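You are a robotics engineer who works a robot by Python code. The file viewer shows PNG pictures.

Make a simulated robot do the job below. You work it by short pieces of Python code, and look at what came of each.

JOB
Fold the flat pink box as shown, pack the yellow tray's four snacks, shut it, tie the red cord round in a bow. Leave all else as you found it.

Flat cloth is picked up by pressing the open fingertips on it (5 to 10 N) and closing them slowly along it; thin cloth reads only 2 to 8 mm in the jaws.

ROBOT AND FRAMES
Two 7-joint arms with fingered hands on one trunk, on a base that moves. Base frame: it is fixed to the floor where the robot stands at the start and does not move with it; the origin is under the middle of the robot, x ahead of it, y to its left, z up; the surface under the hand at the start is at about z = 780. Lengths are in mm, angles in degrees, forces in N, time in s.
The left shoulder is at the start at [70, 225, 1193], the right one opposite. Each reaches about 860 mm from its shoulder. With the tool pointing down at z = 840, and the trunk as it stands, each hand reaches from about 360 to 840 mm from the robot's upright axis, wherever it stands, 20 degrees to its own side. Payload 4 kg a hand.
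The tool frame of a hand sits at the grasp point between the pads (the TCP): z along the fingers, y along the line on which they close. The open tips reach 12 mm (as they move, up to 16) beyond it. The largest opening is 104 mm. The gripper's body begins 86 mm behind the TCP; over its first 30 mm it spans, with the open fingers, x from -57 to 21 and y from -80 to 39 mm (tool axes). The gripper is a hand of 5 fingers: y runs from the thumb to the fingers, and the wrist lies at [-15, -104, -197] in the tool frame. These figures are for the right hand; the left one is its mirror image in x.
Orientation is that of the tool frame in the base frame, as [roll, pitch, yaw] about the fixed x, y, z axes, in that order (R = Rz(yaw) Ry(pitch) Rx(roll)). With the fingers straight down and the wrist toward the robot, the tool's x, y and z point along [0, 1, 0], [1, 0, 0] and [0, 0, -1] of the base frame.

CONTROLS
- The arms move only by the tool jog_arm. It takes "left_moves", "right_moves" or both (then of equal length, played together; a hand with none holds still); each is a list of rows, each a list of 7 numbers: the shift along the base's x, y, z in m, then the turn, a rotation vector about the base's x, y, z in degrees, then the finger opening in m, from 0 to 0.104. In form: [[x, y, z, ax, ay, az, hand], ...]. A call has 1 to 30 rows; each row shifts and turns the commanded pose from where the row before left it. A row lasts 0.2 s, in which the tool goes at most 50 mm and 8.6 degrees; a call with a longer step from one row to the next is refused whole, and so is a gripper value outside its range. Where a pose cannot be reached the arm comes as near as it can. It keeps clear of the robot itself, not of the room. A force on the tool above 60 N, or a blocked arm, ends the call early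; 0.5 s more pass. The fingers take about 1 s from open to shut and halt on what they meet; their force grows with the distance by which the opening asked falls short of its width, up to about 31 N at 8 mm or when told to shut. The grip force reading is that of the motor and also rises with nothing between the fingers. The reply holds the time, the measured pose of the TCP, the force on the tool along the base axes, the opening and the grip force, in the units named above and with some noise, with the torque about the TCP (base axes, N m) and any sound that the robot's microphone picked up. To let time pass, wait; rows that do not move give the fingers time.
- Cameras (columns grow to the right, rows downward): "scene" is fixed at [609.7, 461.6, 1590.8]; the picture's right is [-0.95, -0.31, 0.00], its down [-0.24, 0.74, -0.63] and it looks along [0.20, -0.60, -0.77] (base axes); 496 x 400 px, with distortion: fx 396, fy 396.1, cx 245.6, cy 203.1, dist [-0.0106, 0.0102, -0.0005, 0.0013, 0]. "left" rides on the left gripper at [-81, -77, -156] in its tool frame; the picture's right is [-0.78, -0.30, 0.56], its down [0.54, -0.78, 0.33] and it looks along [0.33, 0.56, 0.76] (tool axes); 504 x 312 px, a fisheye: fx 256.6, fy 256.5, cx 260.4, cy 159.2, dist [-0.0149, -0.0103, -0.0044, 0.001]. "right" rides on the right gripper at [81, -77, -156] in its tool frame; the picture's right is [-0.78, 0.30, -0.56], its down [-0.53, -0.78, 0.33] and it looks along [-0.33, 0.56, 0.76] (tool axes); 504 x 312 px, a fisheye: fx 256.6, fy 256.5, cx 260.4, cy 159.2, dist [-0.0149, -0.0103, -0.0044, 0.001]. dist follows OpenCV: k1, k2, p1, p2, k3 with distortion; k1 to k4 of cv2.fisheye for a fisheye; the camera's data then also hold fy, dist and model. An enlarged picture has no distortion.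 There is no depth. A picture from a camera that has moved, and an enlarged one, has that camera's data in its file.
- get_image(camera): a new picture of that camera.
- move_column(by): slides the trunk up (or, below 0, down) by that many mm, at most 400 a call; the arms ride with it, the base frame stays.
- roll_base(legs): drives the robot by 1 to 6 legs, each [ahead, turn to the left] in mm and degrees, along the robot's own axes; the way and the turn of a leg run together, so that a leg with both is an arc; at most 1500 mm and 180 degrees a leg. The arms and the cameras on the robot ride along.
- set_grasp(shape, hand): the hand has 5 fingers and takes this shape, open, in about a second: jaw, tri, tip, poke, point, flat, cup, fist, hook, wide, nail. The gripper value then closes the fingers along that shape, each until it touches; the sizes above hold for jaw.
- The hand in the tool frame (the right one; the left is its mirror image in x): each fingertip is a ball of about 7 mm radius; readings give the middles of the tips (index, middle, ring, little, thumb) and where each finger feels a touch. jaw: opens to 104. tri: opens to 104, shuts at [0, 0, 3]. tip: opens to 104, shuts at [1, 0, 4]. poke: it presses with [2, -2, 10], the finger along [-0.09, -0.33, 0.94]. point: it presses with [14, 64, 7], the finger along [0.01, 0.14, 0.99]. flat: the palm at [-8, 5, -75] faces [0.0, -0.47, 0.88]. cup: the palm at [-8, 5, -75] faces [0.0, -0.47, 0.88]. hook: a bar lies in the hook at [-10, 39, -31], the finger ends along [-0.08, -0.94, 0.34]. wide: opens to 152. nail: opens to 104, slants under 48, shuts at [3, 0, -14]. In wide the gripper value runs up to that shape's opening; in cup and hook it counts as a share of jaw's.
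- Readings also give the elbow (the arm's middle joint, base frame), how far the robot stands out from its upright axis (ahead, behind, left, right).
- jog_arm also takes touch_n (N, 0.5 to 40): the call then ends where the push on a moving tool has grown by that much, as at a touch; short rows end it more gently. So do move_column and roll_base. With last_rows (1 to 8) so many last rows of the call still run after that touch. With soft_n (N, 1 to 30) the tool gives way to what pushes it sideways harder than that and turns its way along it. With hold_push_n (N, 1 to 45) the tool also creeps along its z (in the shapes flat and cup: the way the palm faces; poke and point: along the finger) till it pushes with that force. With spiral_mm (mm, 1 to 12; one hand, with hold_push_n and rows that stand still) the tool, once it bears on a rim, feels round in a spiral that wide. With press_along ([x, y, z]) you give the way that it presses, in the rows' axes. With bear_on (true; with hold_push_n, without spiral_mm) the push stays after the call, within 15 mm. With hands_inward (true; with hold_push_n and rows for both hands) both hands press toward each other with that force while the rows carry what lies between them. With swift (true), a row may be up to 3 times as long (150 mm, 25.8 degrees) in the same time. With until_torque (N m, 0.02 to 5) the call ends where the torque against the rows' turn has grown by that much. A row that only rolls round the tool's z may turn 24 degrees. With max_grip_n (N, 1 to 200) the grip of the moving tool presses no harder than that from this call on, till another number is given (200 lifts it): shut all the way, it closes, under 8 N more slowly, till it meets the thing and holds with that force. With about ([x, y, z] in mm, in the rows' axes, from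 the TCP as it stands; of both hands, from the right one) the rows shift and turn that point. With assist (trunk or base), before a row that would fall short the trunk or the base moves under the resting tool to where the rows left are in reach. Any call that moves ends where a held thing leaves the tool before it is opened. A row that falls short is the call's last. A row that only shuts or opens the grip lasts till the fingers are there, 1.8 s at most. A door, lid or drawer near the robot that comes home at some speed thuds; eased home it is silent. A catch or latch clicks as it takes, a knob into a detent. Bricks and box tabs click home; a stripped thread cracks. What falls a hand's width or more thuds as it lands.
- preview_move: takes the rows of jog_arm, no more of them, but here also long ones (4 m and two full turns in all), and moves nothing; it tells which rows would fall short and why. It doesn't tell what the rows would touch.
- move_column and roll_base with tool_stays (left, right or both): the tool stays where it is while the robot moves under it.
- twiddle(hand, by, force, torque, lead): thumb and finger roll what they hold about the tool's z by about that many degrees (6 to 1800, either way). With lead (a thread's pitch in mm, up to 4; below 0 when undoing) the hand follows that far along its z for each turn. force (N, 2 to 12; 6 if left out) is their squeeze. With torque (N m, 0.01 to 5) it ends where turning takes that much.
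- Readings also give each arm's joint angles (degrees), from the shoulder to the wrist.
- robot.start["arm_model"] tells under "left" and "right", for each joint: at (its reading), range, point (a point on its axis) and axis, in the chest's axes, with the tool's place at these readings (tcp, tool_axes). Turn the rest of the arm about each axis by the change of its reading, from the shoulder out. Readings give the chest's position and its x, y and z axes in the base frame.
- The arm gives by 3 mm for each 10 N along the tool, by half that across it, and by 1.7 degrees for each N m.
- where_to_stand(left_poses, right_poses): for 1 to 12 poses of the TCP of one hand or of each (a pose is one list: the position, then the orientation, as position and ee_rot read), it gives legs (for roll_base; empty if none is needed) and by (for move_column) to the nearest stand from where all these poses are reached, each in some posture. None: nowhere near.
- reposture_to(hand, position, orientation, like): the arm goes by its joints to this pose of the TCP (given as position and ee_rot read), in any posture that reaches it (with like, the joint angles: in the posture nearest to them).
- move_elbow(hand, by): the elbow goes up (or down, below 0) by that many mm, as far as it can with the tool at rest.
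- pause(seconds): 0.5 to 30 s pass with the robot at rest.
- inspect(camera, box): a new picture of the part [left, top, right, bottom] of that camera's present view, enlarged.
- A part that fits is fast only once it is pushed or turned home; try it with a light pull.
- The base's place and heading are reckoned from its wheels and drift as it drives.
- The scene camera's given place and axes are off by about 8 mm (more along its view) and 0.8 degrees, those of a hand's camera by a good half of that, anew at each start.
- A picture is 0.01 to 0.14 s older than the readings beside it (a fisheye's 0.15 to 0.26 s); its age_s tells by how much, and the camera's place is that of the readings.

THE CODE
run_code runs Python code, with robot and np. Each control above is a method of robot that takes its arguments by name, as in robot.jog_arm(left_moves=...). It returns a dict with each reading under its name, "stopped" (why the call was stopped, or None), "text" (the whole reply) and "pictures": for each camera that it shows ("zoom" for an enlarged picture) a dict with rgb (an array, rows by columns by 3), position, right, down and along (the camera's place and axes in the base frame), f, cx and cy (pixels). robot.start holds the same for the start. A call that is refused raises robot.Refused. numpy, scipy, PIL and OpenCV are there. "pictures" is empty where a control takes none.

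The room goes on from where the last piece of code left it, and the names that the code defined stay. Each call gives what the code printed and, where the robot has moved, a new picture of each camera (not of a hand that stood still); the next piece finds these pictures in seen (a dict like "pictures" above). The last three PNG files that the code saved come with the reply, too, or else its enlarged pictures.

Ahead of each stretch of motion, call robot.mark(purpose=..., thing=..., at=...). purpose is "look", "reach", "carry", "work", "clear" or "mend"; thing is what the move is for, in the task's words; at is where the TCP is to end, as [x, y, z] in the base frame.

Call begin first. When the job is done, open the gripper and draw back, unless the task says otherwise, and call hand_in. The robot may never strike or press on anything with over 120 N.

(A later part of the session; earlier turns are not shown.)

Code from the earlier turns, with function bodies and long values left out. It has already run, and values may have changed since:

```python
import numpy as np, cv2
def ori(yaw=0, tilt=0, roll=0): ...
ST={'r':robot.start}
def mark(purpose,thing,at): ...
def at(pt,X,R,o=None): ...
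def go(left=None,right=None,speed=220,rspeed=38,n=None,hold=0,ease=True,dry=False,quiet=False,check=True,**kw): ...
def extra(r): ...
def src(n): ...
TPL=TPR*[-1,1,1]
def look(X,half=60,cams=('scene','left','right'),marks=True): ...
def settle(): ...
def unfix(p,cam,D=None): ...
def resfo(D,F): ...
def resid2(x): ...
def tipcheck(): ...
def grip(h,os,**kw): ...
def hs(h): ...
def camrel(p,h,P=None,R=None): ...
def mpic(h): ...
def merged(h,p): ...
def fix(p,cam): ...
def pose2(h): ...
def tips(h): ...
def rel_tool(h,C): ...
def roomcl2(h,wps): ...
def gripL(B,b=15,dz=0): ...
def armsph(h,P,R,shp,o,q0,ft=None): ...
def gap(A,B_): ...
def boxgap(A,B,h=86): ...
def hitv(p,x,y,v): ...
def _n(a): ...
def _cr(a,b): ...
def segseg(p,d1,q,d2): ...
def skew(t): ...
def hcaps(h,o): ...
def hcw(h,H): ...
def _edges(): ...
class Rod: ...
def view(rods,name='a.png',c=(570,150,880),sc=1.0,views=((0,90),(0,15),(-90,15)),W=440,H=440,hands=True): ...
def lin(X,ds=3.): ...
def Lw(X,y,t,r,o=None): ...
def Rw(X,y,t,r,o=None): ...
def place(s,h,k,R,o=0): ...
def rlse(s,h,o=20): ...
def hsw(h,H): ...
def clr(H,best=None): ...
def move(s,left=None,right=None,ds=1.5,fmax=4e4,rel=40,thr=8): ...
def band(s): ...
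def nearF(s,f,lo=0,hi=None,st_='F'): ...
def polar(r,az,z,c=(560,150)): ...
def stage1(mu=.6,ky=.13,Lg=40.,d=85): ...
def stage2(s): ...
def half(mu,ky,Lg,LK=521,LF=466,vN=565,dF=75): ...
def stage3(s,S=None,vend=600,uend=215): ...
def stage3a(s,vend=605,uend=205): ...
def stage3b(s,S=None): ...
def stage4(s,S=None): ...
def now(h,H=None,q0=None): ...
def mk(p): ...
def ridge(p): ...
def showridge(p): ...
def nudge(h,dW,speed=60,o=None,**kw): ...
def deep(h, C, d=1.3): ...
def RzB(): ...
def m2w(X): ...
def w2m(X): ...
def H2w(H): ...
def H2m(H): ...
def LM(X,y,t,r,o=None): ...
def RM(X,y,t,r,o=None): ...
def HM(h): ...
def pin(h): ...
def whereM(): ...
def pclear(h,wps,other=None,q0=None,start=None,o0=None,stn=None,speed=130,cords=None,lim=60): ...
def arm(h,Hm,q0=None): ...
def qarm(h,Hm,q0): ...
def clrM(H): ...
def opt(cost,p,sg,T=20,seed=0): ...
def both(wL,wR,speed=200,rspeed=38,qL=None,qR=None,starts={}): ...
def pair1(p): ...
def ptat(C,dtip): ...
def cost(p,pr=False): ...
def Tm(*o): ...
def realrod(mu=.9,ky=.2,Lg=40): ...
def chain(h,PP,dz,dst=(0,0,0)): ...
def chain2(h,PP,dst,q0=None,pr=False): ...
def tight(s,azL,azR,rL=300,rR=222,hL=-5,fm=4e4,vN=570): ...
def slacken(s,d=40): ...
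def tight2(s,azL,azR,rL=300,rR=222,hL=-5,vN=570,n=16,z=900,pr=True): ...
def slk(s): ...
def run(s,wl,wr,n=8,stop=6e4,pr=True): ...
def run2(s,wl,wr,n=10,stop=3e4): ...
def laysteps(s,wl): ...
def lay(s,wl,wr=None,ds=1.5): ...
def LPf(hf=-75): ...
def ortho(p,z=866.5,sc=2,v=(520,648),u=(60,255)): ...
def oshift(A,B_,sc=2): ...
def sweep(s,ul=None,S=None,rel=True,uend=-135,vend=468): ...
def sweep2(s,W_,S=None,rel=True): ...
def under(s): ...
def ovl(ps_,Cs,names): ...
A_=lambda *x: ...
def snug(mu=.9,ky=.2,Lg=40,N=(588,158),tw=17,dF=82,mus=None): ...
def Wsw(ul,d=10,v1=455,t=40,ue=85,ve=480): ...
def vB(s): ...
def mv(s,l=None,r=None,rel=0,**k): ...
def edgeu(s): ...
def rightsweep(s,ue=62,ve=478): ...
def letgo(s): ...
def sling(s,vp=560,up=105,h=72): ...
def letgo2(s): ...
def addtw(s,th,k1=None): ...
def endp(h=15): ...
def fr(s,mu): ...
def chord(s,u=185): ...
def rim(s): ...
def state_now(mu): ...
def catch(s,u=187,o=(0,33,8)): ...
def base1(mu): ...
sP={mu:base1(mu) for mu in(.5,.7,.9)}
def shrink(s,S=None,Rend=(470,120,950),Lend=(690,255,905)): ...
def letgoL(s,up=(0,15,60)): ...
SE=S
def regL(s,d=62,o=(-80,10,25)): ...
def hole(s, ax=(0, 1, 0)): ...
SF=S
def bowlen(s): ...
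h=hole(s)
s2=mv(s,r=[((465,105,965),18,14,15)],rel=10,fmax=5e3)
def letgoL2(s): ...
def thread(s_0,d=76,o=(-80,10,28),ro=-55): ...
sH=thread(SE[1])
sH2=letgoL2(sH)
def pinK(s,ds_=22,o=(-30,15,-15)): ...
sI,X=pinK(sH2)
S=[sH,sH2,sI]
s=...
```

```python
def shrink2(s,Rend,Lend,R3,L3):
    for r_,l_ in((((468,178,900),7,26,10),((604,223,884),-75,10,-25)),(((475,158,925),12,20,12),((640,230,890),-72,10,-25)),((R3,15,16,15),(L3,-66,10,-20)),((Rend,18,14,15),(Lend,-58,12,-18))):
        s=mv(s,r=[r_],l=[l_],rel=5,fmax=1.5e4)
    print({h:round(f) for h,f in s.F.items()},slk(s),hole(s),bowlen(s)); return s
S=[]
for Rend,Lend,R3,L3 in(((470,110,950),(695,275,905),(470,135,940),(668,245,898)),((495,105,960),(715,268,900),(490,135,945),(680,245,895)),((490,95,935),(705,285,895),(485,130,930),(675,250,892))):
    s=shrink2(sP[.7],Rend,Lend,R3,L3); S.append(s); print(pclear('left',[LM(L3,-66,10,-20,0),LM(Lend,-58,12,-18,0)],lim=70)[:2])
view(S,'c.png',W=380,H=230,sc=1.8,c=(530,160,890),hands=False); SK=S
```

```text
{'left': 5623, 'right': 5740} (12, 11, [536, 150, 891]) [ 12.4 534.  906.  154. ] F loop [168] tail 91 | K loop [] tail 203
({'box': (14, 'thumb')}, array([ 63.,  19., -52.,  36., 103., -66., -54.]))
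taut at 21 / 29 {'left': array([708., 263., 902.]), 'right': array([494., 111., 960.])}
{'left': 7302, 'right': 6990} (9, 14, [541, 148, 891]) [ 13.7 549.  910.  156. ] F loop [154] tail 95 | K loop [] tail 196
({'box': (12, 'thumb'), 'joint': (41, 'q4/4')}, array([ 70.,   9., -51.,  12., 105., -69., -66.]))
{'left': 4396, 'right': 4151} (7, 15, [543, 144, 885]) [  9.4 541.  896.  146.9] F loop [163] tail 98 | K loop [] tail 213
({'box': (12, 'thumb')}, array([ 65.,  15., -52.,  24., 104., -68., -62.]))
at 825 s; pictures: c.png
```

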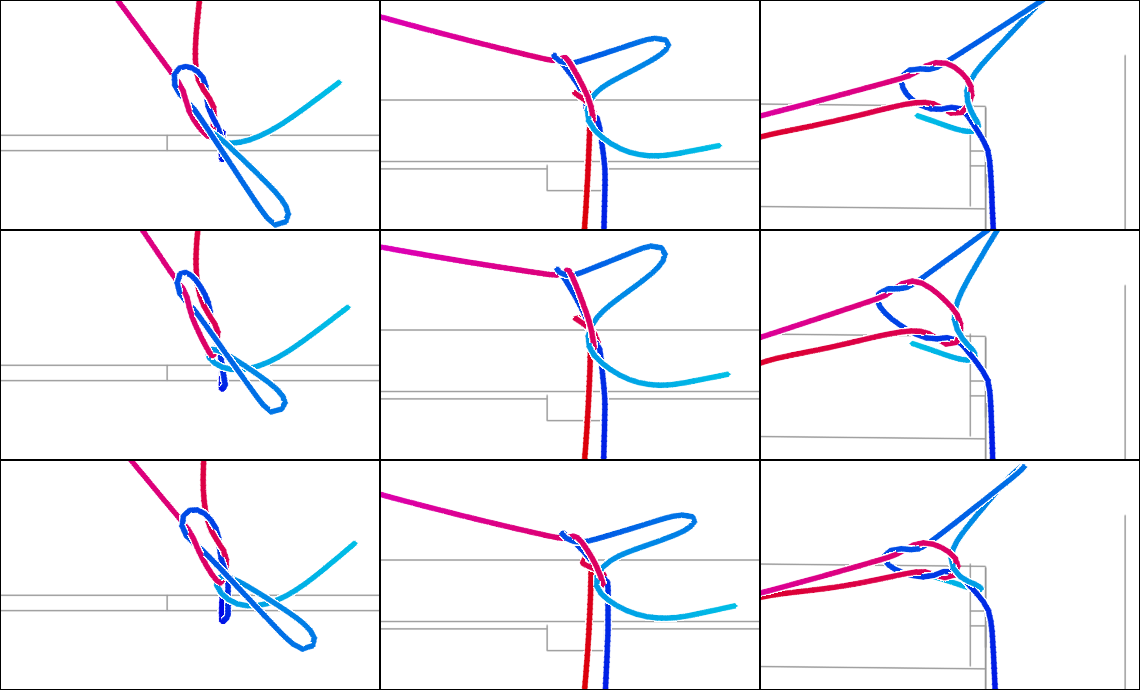

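```python
wR=[RM((468,178,900),7,26,10,0),RM((475,158,922),12,20,12,0)]; wL=[LM((604,223,884),-75,10,-25,0),LM((640,230,890),-72,10,-25,0)]
print(both(wL,wR),pclear('right',wR)[0])
mark('work','red cord',wR[-1][0])
r=go(wL[:1],wR[:1],speed=45,rspeed=20,quiet=True); r=go(wL[1:],wR[1:],speed=40,rspeed=20); settle(); whereM()
ps=look(m2w(np.array([520,165,888])),70,marks=False)
```

```text
((110, 'index', 'index'), 'at 0/6') {'box': (31, 'index')}
L [617.  257.  895.1] ytr [-57.3  10.4 -25. ] F [-1.  -0.  -0.3] w 0.1 g 4.1 el [ 313  390 1106] q [ 63  12 -54  30 105 -78 -60]
R [473.2 143.6 924.3] ytr [26.9 20.2 12.2] F [0.6 0.4 0.4] w 0.0 g 4.0 el [ 406 -277 1043] q [ 45  32 -82 126  -5 -76  87]
L pinch(M) [638.9 229.4 891.6] ytr [-72.  10. -25.]
R pinch(M) [473.7 157.9 921. ] ytr [12. 20. 12.]
at 829 s; pictures: scene, right, left, a.png, b.png, c.png
```

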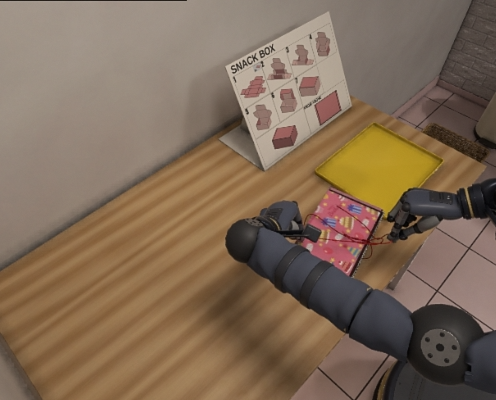

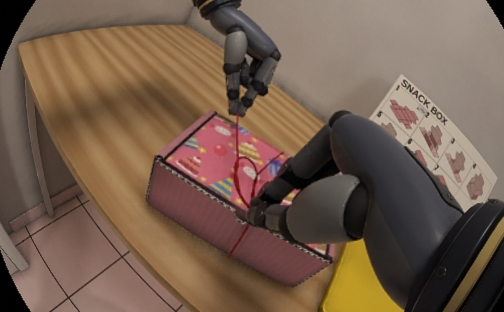

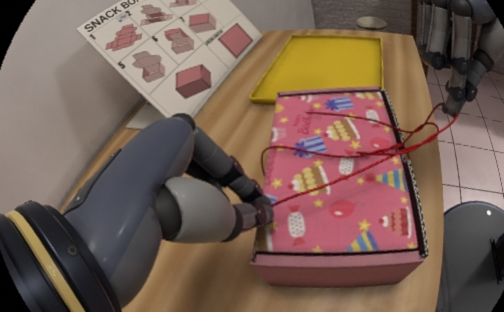

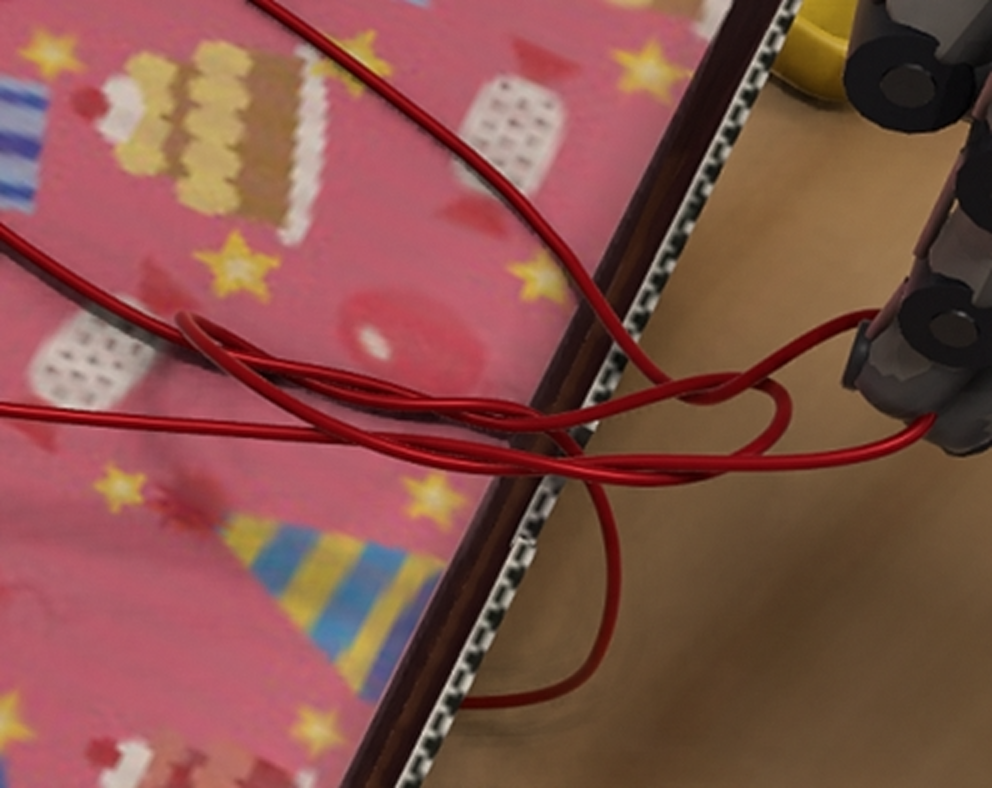

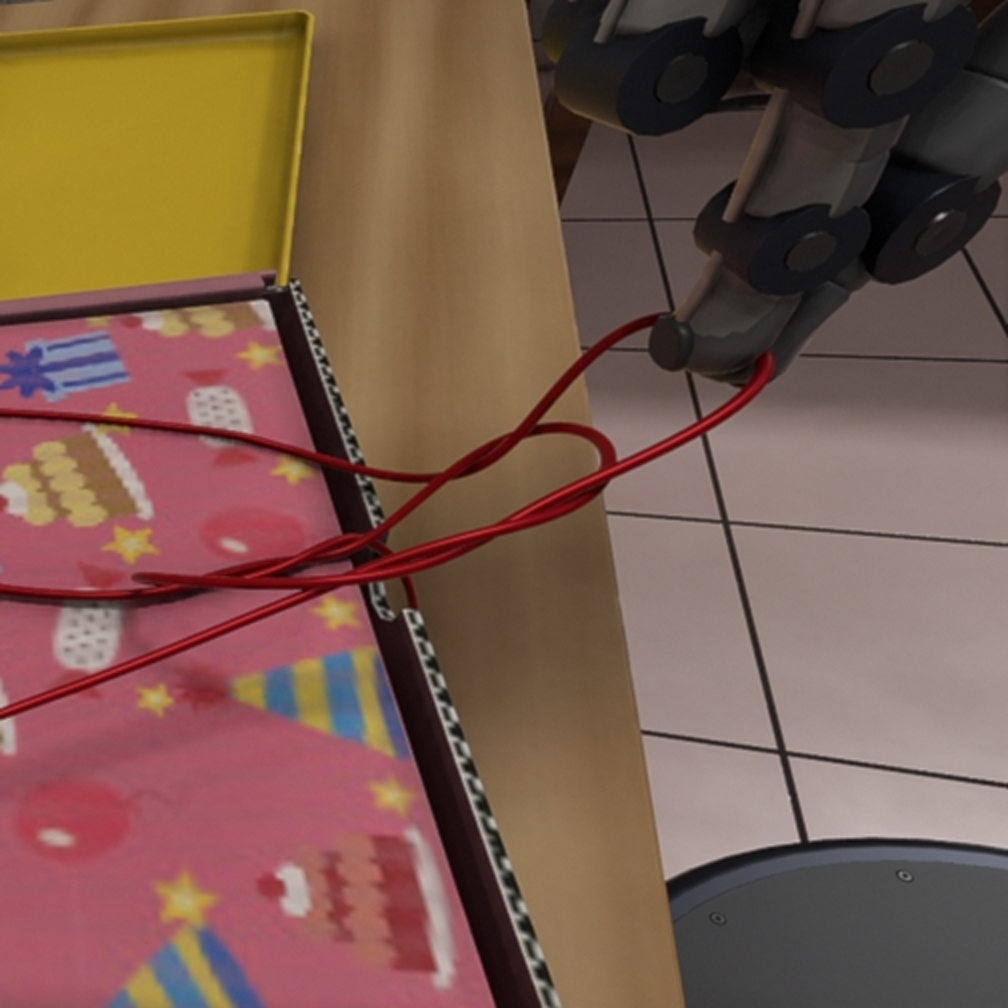

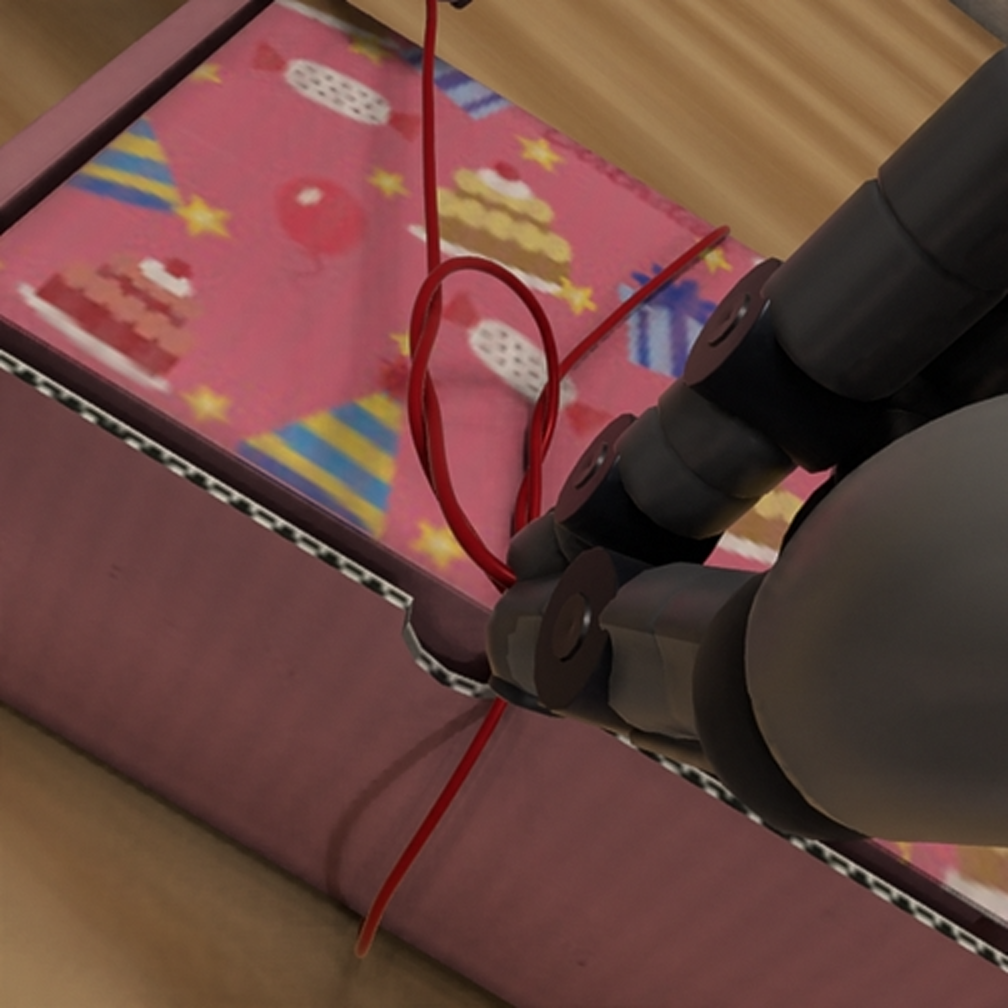

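```python
wR=[RM((482,130,930),15,16,15,0),RM((486,112,932),17,15,15,0)]; wL=[LM((675,250,892),-66,10,-20,0),LM((690,268,894),-62,11,-19,0)]
print(pclear('left',wL)[:2],pclear('right',wR)[0])
mark('work','red cord',wR[-1][0])
r=go(wL,wR,speed=35,rspeed=20); settle(); extra(ST['r']); whereM()
ps=look(m2w(np.array([530,150,890])),70,marks=False)
```

```text
({'box': (18, 'thumb')}, array([ 65.,  14., -52.,  25., 104., -70., -62.])) {}
L [655.8 309.5 894.7] ytr [-47.4  10.7 -19.1] F [ 0.1  0.2 -0.3] w 0.1 g 3.7 el [ 318  392 1122] q [ 66  13 -51  24 103 -71 -62]
R [499.7 102.4 935.9] ytr [31.6 14.8 15.1] F [ 0.2 -0.8 -0.2] w 0.0 g 4.0 el [ 408 -335 1088] q [ 51  44 -80 127  12 -62  82]
  >>  Lmean [-0.09  0.08 -0.13] | Rmean [-0.18 -0.19  0.4 ]
L pinch(M) [689.9 269.9 891.7] ytr [-62.  11. -19.]
R pinch(M) [487.9 111.5 932.5] ytr [17. 15. 15.]
at 832 s; pictures: scene, right, left, a.png, b.png, c.png
```

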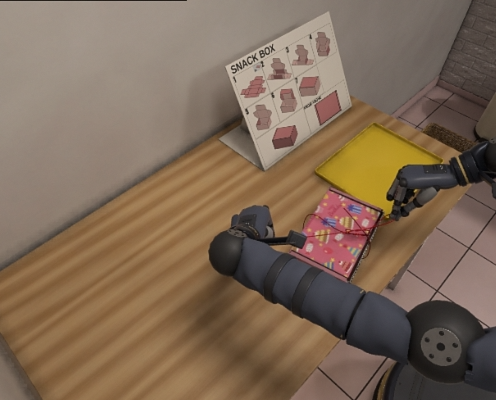

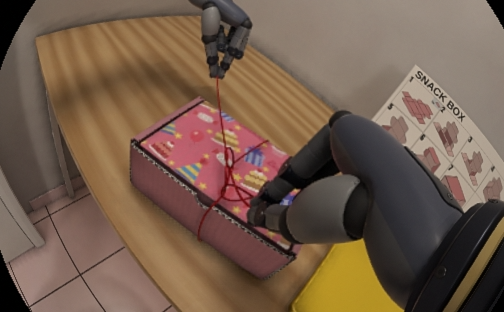

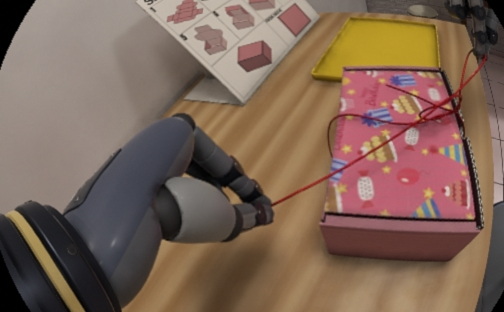

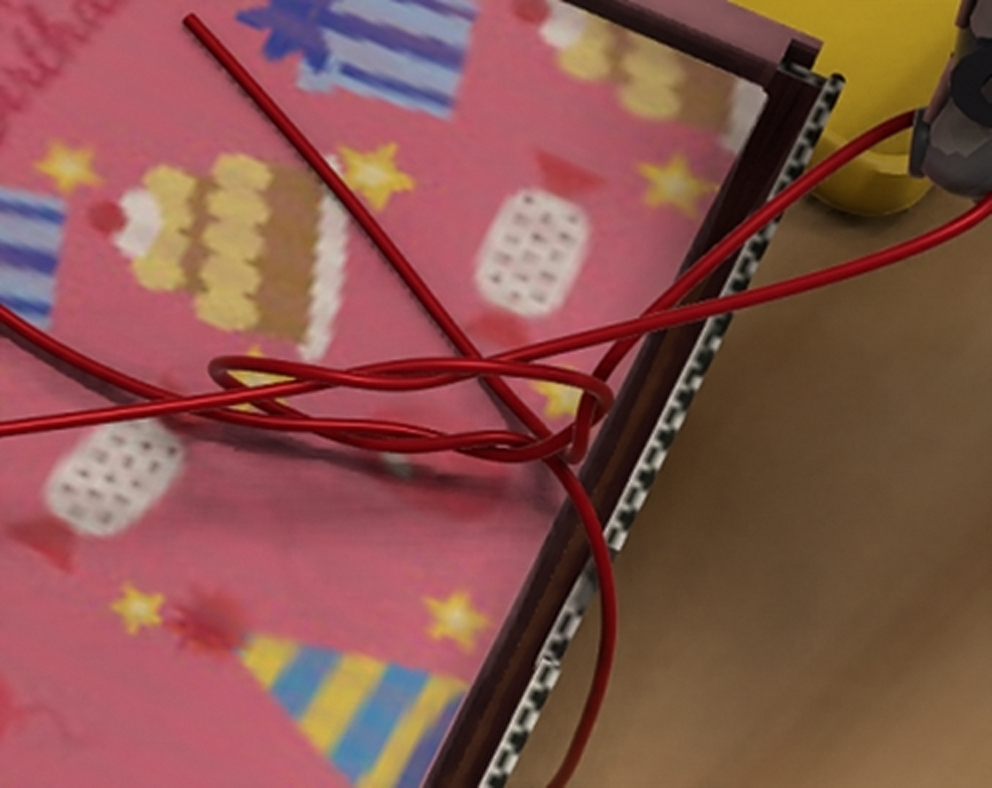

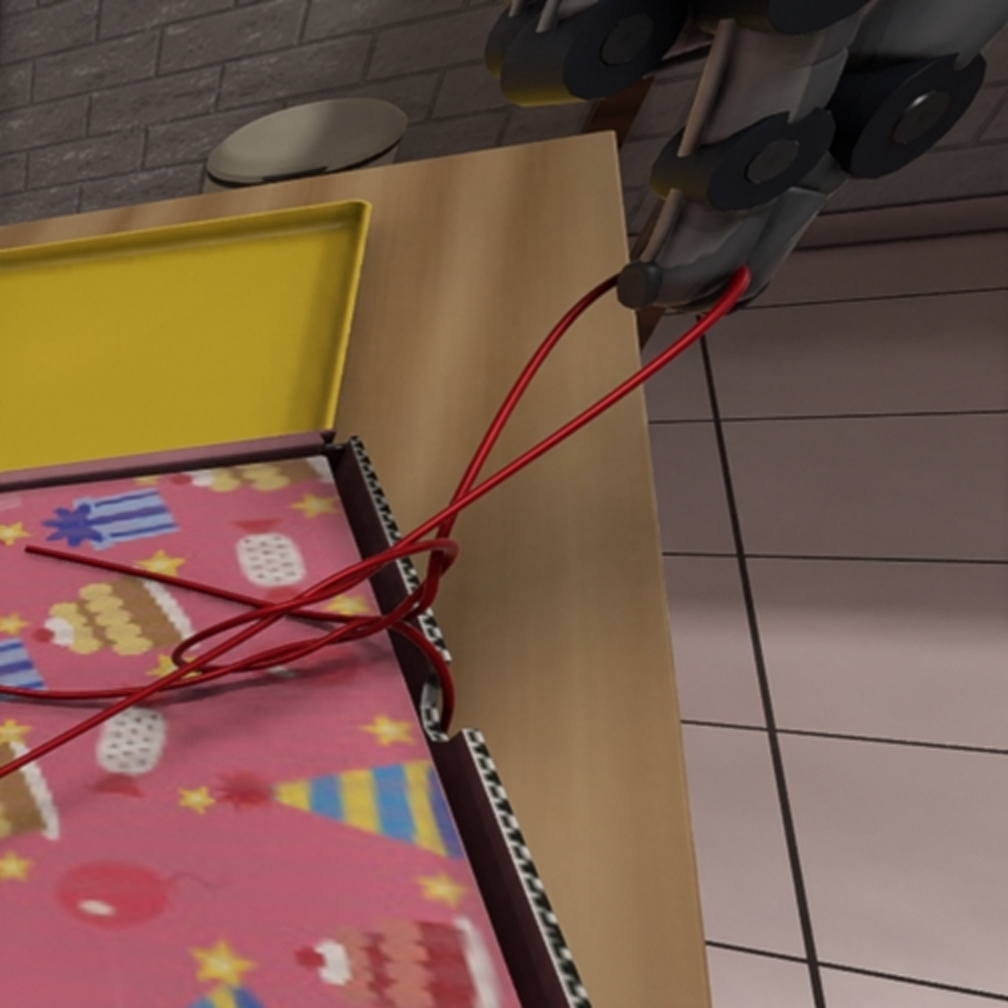

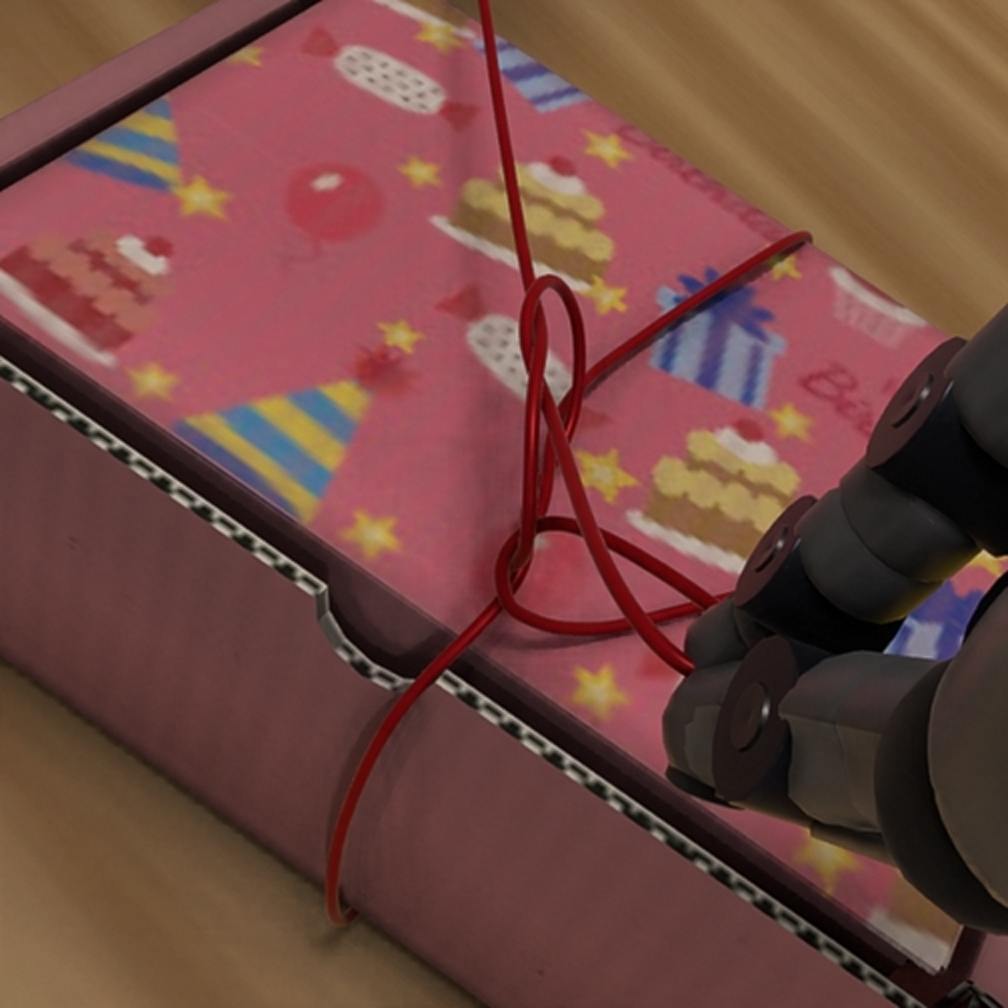

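```python
def replay(mu):
    s=sP[mu]
    for r_,l_ in((((468,178,900),7,26,10),((604,223,884),-75,10,-25)),(((474,158,921),12,20,12),((639,230,891),-72,10,-25)),(((482,130,930),15,16,15),((675,250,892),-66,10,-20)),(((488,111.5,932.5),17,15,15),((690,270,892),-62,11,-19))): s=mv(s,r=[r_],l=[l_],rel=5)
    return s
a,b,c=ps; sR={mu:replay(mu) for mu in sP}
def cmp(s,ps_): ovl(ps_,[m2w(lin(s.x[:s.nF],2.5)),m2w(lin(s.x[s.nF:],2.5))],[p['name'] for p in ps_])
for mu,s in sR.items(): print(mu,slk(s),hole(s),bowlen(s),s.F)
Tm((a,215,370),(b,178,660),(c,572,300)); Tm((a,400,375),(b,320,592),(c,535,360)); Tm((a,420,440),(b,300,648),(c,548,480)); Tm((a,608,400),(b,455,548)); Tm((a,192,18),(b,27,549))
cmp(sR[.7],ps)
```

```text
0.5 (2, 20, [546, 146, 879]) [ 12.4 544.  892.  153.4] F loop [133] tail 106 | K loop [] tail 190 {'left': np.float64(1423.9907340308228), 'right': np.float64(1666.372317375211)}
0.7 (3, 19, [546, 147, 880]) [ 12.6 537.  894.  150.2] F loop [131] tail 108 | K loop [] tail 189 {'left': np.float64(2062.9310004923423), 'right': np.float64(2299.1555244088927)}
0.9 (7, 15, [542, 146, 881]) [ 13.7 536.  896.  148.8] F loop [128] tail 110 | K loop [] tail 189 {'left': np.float64(3615.468377864266), 'right': np.float64(3653.857391255134)}
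[566. 167. 891.] [1.7 1.3 1.1]
[543. 161. 900.] [0.6 1.5 0.9]
[540. 152. 879.] [2.7 0.9 2.4]
[518. 147. 897.] [1.6 1.6]
[594.  92. 869.] [0.7 0.7]
at 832 s; pictures: a.png, b.png, c.png
```

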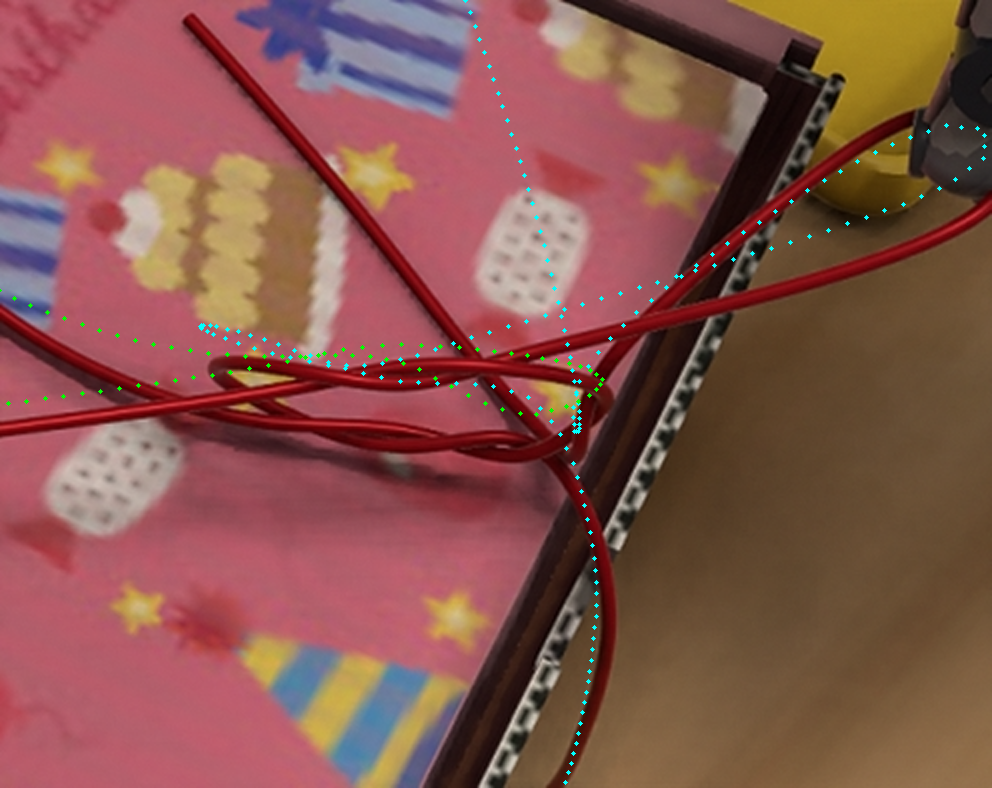

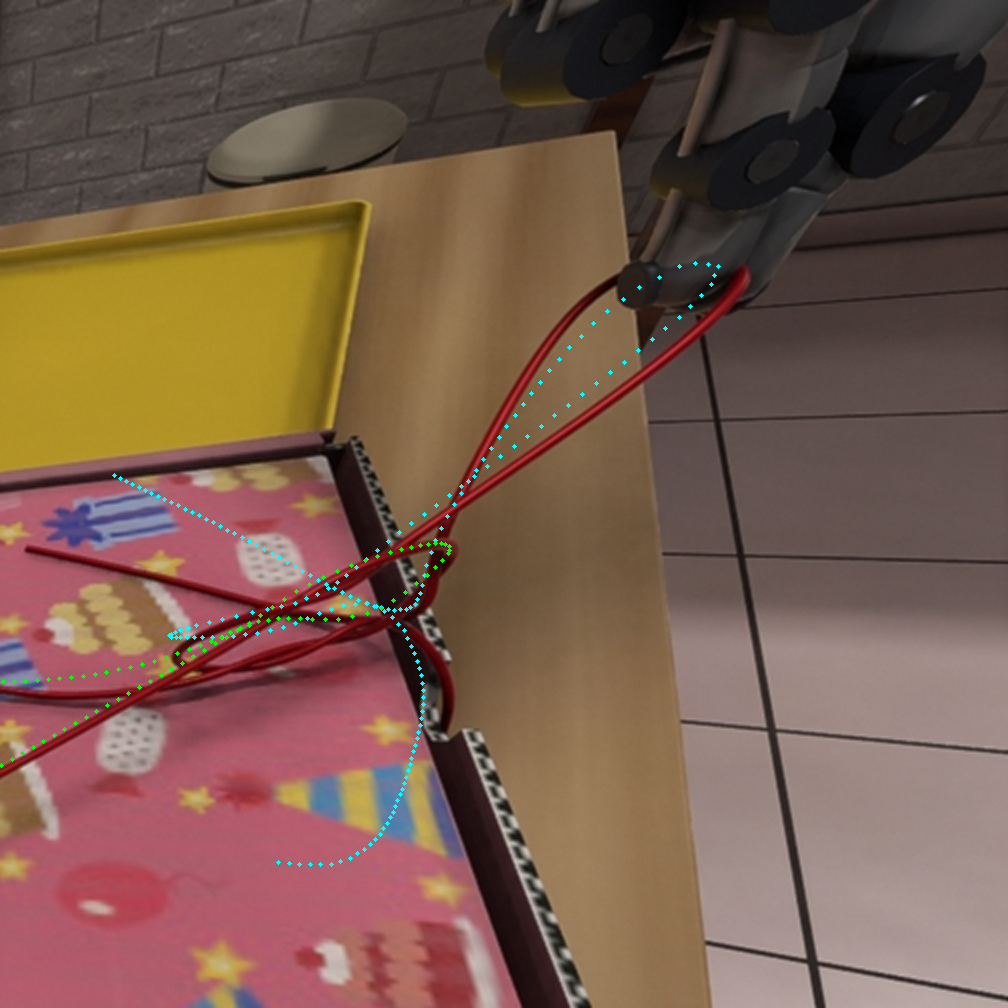

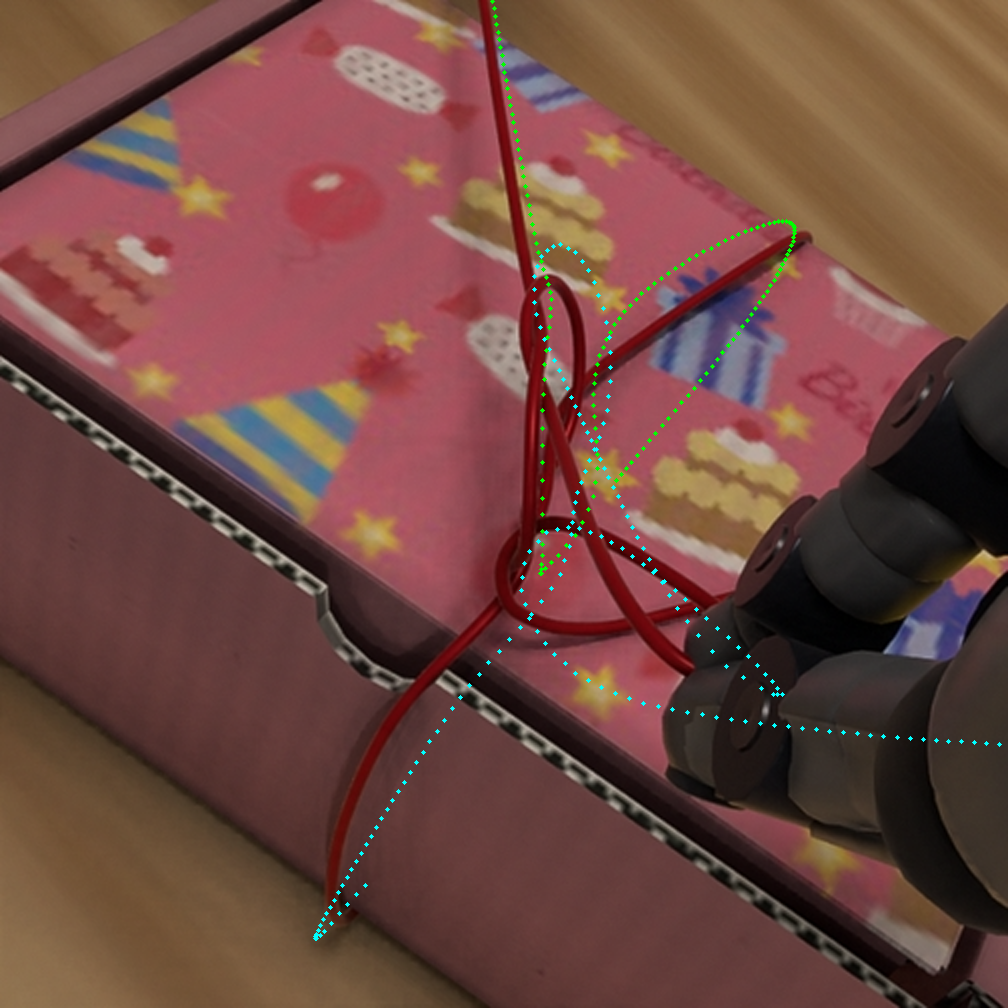

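```python
for n in ['go','LM','RM','pclear','both','look','snake','deep','nudge','grip','mark','settle','mv','hole','thread','regL','letgoL','letgoL2','pinK','view','cmp','ovl','Tm']:
    try:
        print('-----',n); src(n)
    except Exception as e: print(n,'ERR',e)
print(whereM())
```

```text
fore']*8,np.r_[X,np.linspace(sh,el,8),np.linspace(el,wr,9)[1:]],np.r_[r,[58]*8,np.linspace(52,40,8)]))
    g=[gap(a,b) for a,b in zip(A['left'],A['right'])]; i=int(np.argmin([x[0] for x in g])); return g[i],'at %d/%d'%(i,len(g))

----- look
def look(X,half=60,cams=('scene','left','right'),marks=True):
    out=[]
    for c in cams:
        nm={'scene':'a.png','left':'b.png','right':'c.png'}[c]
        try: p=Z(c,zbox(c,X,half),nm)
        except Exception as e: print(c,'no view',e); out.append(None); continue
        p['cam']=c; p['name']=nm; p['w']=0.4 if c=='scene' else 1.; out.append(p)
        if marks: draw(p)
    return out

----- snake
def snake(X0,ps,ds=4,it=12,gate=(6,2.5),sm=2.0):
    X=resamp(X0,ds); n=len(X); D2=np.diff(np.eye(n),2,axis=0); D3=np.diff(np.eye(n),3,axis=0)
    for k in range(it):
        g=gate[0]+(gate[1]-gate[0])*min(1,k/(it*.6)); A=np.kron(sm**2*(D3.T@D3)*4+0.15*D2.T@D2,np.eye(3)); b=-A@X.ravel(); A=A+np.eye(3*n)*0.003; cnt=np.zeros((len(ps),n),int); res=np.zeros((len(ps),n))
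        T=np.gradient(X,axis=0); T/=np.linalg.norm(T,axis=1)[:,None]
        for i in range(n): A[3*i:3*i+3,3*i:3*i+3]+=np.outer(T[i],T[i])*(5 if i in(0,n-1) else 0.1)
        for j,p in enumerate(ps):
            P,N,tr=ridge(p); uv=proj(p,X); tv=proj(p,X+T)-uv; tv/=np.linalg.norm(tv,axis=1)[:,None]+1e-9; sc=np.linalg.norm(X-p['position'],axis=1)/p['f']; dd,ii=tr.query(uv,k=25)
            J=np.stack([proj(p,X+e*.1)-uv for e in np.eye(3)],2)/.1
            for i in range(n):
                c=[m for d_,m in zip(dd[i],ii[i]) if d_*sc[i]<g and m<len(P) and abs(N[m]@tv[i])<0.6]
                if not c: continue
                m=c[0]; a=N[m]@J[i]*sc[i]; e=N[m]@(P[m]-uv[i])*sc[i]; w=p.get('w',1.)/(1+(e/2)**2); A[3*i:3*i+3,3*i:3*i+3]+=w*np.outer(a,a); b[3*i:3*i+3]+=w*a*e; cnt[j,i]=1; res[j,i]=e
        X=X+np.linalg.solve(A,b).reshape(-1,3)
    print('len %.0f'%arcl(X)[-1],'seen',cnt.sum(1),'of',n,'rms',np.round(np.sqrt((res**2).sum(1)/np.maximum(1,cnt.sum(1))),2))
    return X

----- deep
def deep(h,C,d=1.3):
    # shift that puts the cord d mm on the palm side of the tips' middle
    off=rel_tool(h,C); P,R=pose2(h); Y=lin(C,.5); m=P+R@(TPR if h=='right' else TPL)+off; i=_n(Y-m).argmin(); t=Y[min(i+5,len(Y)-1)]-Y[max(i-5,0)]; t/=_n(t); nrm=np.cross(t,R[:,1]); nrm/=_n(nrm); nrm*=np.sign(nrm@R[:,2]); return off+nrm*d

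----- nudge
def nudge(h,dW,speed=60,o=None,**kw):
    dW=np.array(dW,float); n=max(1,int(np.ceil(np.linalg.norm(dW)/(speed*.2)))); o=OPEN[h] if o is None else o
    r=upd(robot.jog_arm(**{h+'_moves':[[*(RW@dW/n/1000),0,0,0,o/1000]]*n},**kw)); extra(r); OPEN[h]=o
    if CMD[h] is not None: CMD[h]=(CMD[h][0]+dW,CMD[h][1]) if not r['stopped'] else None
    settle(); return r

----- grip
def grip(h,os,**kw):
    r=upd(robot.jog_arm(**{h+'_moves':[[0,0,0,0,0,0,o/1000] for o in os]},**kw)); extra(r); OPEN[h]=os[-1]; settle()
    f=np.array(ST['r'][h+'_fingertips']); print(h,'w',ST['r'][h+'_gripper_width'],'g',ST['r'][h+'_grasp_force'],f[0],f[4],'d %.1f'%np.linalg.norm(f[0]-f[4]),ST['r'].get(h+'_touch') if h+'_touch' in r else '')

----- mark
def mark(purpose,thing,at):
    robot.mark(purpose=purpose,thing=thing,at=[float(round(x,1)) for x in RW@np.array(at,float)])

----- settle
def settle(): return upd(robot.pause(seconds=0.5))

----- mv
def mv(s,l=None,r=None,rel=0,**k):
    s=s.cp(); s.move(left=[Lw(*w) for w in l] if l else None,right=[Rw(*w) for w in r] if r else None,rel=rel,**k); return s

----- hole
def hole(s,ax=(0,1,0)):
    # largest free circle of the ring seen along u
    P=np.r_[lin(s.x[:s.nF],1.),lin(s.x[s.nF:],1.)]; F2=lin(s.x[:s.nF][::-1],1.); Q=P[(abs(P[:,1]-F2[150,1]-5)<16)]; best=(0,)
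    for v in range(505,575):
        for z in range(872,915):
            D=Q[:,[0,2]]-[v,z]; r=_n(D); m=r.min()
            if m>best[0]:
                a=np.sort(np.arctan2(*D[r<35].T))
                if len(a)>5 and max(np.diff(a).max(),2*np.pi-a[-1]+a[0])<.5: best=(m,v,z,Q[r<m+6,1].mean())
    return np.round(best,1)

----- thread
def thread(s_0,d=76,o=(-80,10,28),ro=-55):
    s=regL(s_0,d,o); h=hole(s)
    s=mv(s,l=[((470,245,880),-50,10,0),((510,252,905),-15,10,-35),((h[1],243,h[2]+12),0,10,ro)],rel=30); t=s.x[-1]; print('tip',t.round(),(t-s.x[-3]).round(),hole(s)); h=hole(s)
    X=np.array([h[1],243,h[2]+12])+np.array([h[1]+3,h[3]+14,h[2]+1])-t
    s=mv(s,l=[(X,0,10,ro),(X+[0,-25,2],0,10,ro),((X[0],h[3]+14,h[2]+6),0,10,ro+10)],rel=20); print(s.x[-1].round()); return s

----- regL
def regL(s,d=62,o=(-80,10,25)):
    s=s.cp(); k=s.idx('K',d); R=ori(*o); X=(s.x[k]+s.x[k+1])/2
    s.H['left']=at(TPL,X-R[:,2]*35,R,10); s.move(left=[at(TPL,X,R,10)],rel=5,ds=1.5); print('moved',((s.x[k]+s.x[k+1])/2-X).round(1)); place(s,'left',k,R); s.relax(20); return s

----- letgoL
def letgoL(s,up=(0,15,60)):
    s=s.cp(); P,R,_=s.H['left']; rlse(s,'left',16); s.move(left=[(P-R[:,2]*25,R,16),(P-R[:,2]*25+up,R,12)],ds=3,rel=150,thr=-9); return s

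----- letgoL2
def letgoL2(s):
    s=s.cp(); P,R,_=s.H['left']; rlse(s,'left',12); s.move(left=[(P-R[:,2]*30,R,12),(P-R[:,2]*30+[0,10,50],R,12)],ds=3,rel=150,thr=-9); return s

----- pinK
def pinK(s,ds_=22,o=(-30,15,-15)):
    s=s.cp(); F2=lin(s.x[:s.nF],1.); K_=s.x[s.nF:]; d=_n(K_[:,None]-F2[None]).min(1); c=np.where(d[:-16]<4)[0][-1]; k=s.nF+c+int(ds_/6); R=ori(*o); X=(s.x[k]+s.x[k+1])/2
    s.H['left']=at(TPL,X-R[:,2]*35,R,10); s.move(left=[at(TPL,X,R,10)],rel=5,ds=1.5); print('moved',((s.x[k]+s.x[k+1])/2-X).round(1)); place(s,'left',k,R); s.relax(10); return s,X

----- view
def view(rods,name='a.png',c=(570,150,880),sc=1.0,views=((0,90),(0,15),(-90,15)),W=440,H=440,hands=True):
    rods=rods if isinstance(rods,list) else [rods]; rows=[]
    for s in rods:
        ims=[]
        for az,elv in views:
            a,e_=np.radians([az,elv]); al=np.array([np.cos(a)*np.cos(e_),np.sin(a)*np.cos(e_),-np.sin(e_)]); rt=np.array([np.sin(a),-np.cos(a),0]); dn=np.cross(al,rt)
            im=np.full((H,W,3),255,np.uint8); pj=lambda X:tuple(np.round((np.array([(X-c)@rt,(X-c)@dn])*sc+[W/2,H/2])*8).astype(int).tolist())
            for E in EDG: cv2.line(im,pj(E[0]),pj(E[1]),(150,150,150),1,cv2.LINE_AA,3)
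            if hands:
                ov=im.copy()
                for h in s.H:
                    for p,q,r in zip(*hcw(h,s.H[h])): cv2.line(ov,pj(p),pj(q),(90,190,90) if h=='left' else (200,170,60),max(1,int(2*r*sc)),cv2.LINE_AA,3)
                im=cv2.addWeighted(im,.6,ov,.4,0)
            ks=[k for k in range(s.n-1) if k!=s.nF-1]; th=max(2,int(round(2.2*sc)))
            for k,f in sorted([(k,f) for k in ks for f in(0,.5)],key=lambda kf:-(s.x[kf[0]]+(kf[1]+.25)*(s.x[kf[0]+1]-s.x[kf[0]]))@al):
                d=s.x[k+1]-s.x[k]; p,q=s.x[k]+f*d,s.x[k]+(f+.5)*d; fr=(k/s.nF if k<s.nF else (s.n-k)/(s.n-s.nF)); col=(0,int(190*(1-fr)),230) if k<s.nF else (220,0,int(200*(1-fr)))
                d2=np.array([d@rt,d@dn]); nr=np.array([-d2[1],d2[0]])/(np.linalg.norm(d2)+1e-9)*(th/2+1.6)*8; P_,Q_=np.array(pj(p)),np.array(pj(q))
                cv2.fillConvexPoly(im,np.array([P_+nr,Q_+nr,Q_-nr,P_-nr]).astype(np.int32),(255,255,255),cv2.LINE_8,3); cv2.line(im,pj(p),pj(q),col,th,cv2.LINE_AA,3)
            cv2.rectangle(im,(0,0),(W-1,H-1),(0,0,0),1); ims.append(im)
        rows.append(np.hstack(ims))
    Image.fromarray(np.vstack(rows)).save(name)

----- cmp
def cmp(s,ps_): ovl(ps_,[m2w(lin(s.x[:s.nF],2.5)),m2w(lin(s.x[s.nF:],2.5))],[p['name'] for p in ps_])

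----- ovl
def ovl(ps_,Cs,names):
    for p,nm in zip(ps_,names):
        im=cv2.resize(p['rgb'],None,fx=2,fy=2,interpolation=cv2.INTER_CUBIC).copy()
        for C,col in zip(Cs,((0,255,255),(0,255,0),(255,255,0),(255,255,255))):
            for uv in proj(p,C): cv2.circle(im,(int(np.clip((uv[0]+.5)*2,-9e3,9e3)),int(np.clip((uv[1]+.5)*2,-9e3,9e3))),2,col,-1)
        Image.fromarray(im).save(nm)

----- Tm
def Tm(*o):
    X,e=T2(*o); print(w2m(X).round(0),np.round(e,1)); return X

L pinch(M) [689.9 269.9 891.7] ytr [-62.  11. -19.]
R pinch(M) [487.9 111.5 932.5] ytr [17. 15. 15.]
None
at 832 s; pictures: none, as the robot has not moved
```

```python
for n in ['go','LM','RM','pclear','Lw','place','rlse','rel_tool','bowlen','slk','fr']:
    try:
        print('-----',n); src(n)
    except Exception as e: print(n,'ERR',e)
ps=look(m2w(np.array([545,155,890.])),70,marks=False)
```

```text
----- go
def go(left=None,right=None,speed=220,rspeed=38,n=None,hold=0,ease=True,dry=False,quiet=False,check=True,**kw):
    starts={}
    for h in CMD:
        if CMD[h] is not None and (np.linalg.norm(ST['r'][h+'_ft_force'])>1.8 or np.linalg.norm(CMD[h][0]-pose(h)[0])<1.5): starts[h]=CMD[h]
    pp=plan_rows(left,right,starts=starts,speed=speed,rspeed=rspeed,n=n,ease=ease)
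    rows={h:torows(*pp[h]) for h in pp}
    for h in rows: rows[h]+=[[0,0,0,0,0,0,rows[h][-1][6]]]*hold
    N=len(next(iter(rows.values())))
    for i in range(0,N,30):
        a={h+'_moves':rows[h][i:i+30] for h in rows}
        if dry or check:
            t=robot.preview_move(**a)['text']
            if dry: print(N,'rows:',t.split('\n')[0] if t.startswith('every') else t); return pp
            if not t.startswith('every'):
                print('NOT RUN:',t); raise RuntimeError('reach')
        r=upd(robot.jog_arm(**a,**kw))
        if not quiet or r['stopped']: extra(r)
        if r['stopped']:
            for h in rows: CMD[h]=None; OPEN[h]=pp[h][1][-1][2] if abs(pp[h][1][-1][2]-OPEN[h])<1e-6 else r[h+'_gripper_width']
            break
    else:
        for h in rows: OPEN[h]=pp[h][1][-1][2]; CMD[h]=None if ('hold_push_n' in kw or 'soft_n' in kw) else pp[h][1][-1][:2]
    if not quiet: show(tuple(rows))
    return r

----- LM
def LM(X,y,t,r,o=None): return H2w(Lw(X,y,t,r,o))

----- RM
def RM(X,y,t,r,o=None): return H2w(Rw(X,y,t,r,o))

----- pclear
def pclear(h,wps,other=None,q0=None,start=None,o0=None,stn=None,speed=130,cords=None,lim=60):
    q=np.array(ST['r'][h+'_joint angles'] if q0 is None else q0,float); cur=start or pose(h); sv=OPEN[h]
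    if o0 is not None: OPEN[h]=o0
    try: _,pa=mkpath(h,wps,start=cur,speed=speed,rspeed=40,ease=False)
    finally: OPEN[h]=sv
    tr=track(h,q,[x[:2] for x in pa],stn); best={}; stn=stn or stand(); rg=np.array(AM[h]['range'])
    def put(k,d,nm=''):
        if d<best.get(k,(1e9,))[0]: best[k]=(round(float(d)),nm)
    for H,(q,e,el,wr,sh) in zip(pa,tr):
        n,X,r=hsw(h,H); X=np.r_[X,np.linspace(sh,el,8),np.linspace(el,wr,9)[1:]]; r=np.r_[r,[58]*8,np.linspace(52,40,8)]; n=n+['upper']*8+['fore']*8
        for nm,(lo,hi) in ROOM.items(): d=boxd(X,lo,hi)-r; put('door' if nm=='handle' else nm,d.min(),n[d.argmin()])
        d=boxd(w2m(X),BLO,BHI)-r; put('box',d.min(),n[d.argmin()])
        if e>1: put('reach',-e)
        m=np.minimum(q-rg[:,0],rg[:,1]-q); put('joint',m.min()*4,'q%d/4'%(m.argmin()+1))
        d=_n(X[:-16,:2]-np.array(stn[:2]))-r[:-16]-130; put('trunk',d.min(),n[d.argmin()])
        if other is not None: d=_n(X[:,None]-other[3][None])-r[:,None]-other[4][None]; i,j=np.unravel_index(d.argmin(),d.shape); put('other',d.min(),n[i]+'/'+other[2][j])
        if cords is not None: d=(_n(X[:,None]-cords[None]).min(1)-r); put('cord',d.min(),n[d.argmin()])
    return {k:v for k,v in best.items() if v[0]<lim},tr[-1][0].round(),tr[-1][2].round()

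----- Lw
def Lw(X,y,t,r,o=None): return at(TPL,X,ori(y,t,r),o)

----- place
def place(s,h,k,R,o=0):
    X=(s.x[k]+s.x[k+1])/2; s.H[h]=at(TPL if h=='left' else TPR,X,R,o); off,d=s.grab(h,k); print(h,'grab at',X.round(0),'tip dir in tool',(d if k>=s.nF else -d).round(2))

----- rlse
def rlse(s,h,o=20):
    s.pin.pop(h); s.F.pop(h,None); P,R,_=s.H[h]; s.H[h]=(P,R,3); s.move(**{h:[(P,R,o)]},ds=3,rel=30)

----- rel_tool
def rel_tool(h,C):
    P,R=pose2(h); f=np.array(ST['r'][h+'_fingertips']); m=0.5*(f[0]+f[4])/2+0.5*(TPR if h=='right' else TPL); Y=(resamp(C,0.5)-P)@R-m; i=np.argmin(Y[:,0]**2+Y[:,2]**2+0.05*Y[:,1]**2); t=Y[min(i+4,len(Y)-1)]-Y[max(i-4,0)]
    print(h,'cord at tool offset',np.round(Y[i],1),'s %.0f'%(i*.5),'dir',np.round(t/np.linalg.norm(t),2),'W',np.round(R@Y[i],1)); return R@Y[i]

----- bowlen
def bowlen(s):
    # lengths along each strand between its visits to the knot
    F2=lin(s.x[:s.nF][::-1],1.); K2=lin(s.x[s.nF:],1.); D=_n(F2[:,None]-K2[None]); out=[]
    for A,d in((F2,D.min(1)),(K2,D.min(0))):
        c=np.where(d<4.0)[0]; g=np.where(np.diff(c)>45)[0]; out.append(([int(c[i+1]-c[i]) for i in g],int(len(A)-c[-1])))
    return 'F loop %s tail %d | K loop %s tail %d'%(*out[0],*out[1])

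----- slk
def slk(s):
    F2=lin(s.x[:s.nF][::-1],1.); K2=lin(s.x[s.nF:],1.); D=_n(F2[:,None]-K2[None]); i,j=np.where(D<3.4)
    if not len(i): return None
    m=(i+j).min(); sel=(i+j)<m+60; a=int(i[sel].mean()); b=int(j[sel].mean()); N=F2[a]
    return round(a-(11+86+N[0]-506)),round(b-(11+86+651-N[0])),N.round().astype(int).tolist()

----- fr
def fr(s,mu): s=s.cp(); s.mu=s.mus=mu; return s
at 832 s; pictures: a.png, b.png, c.png
```

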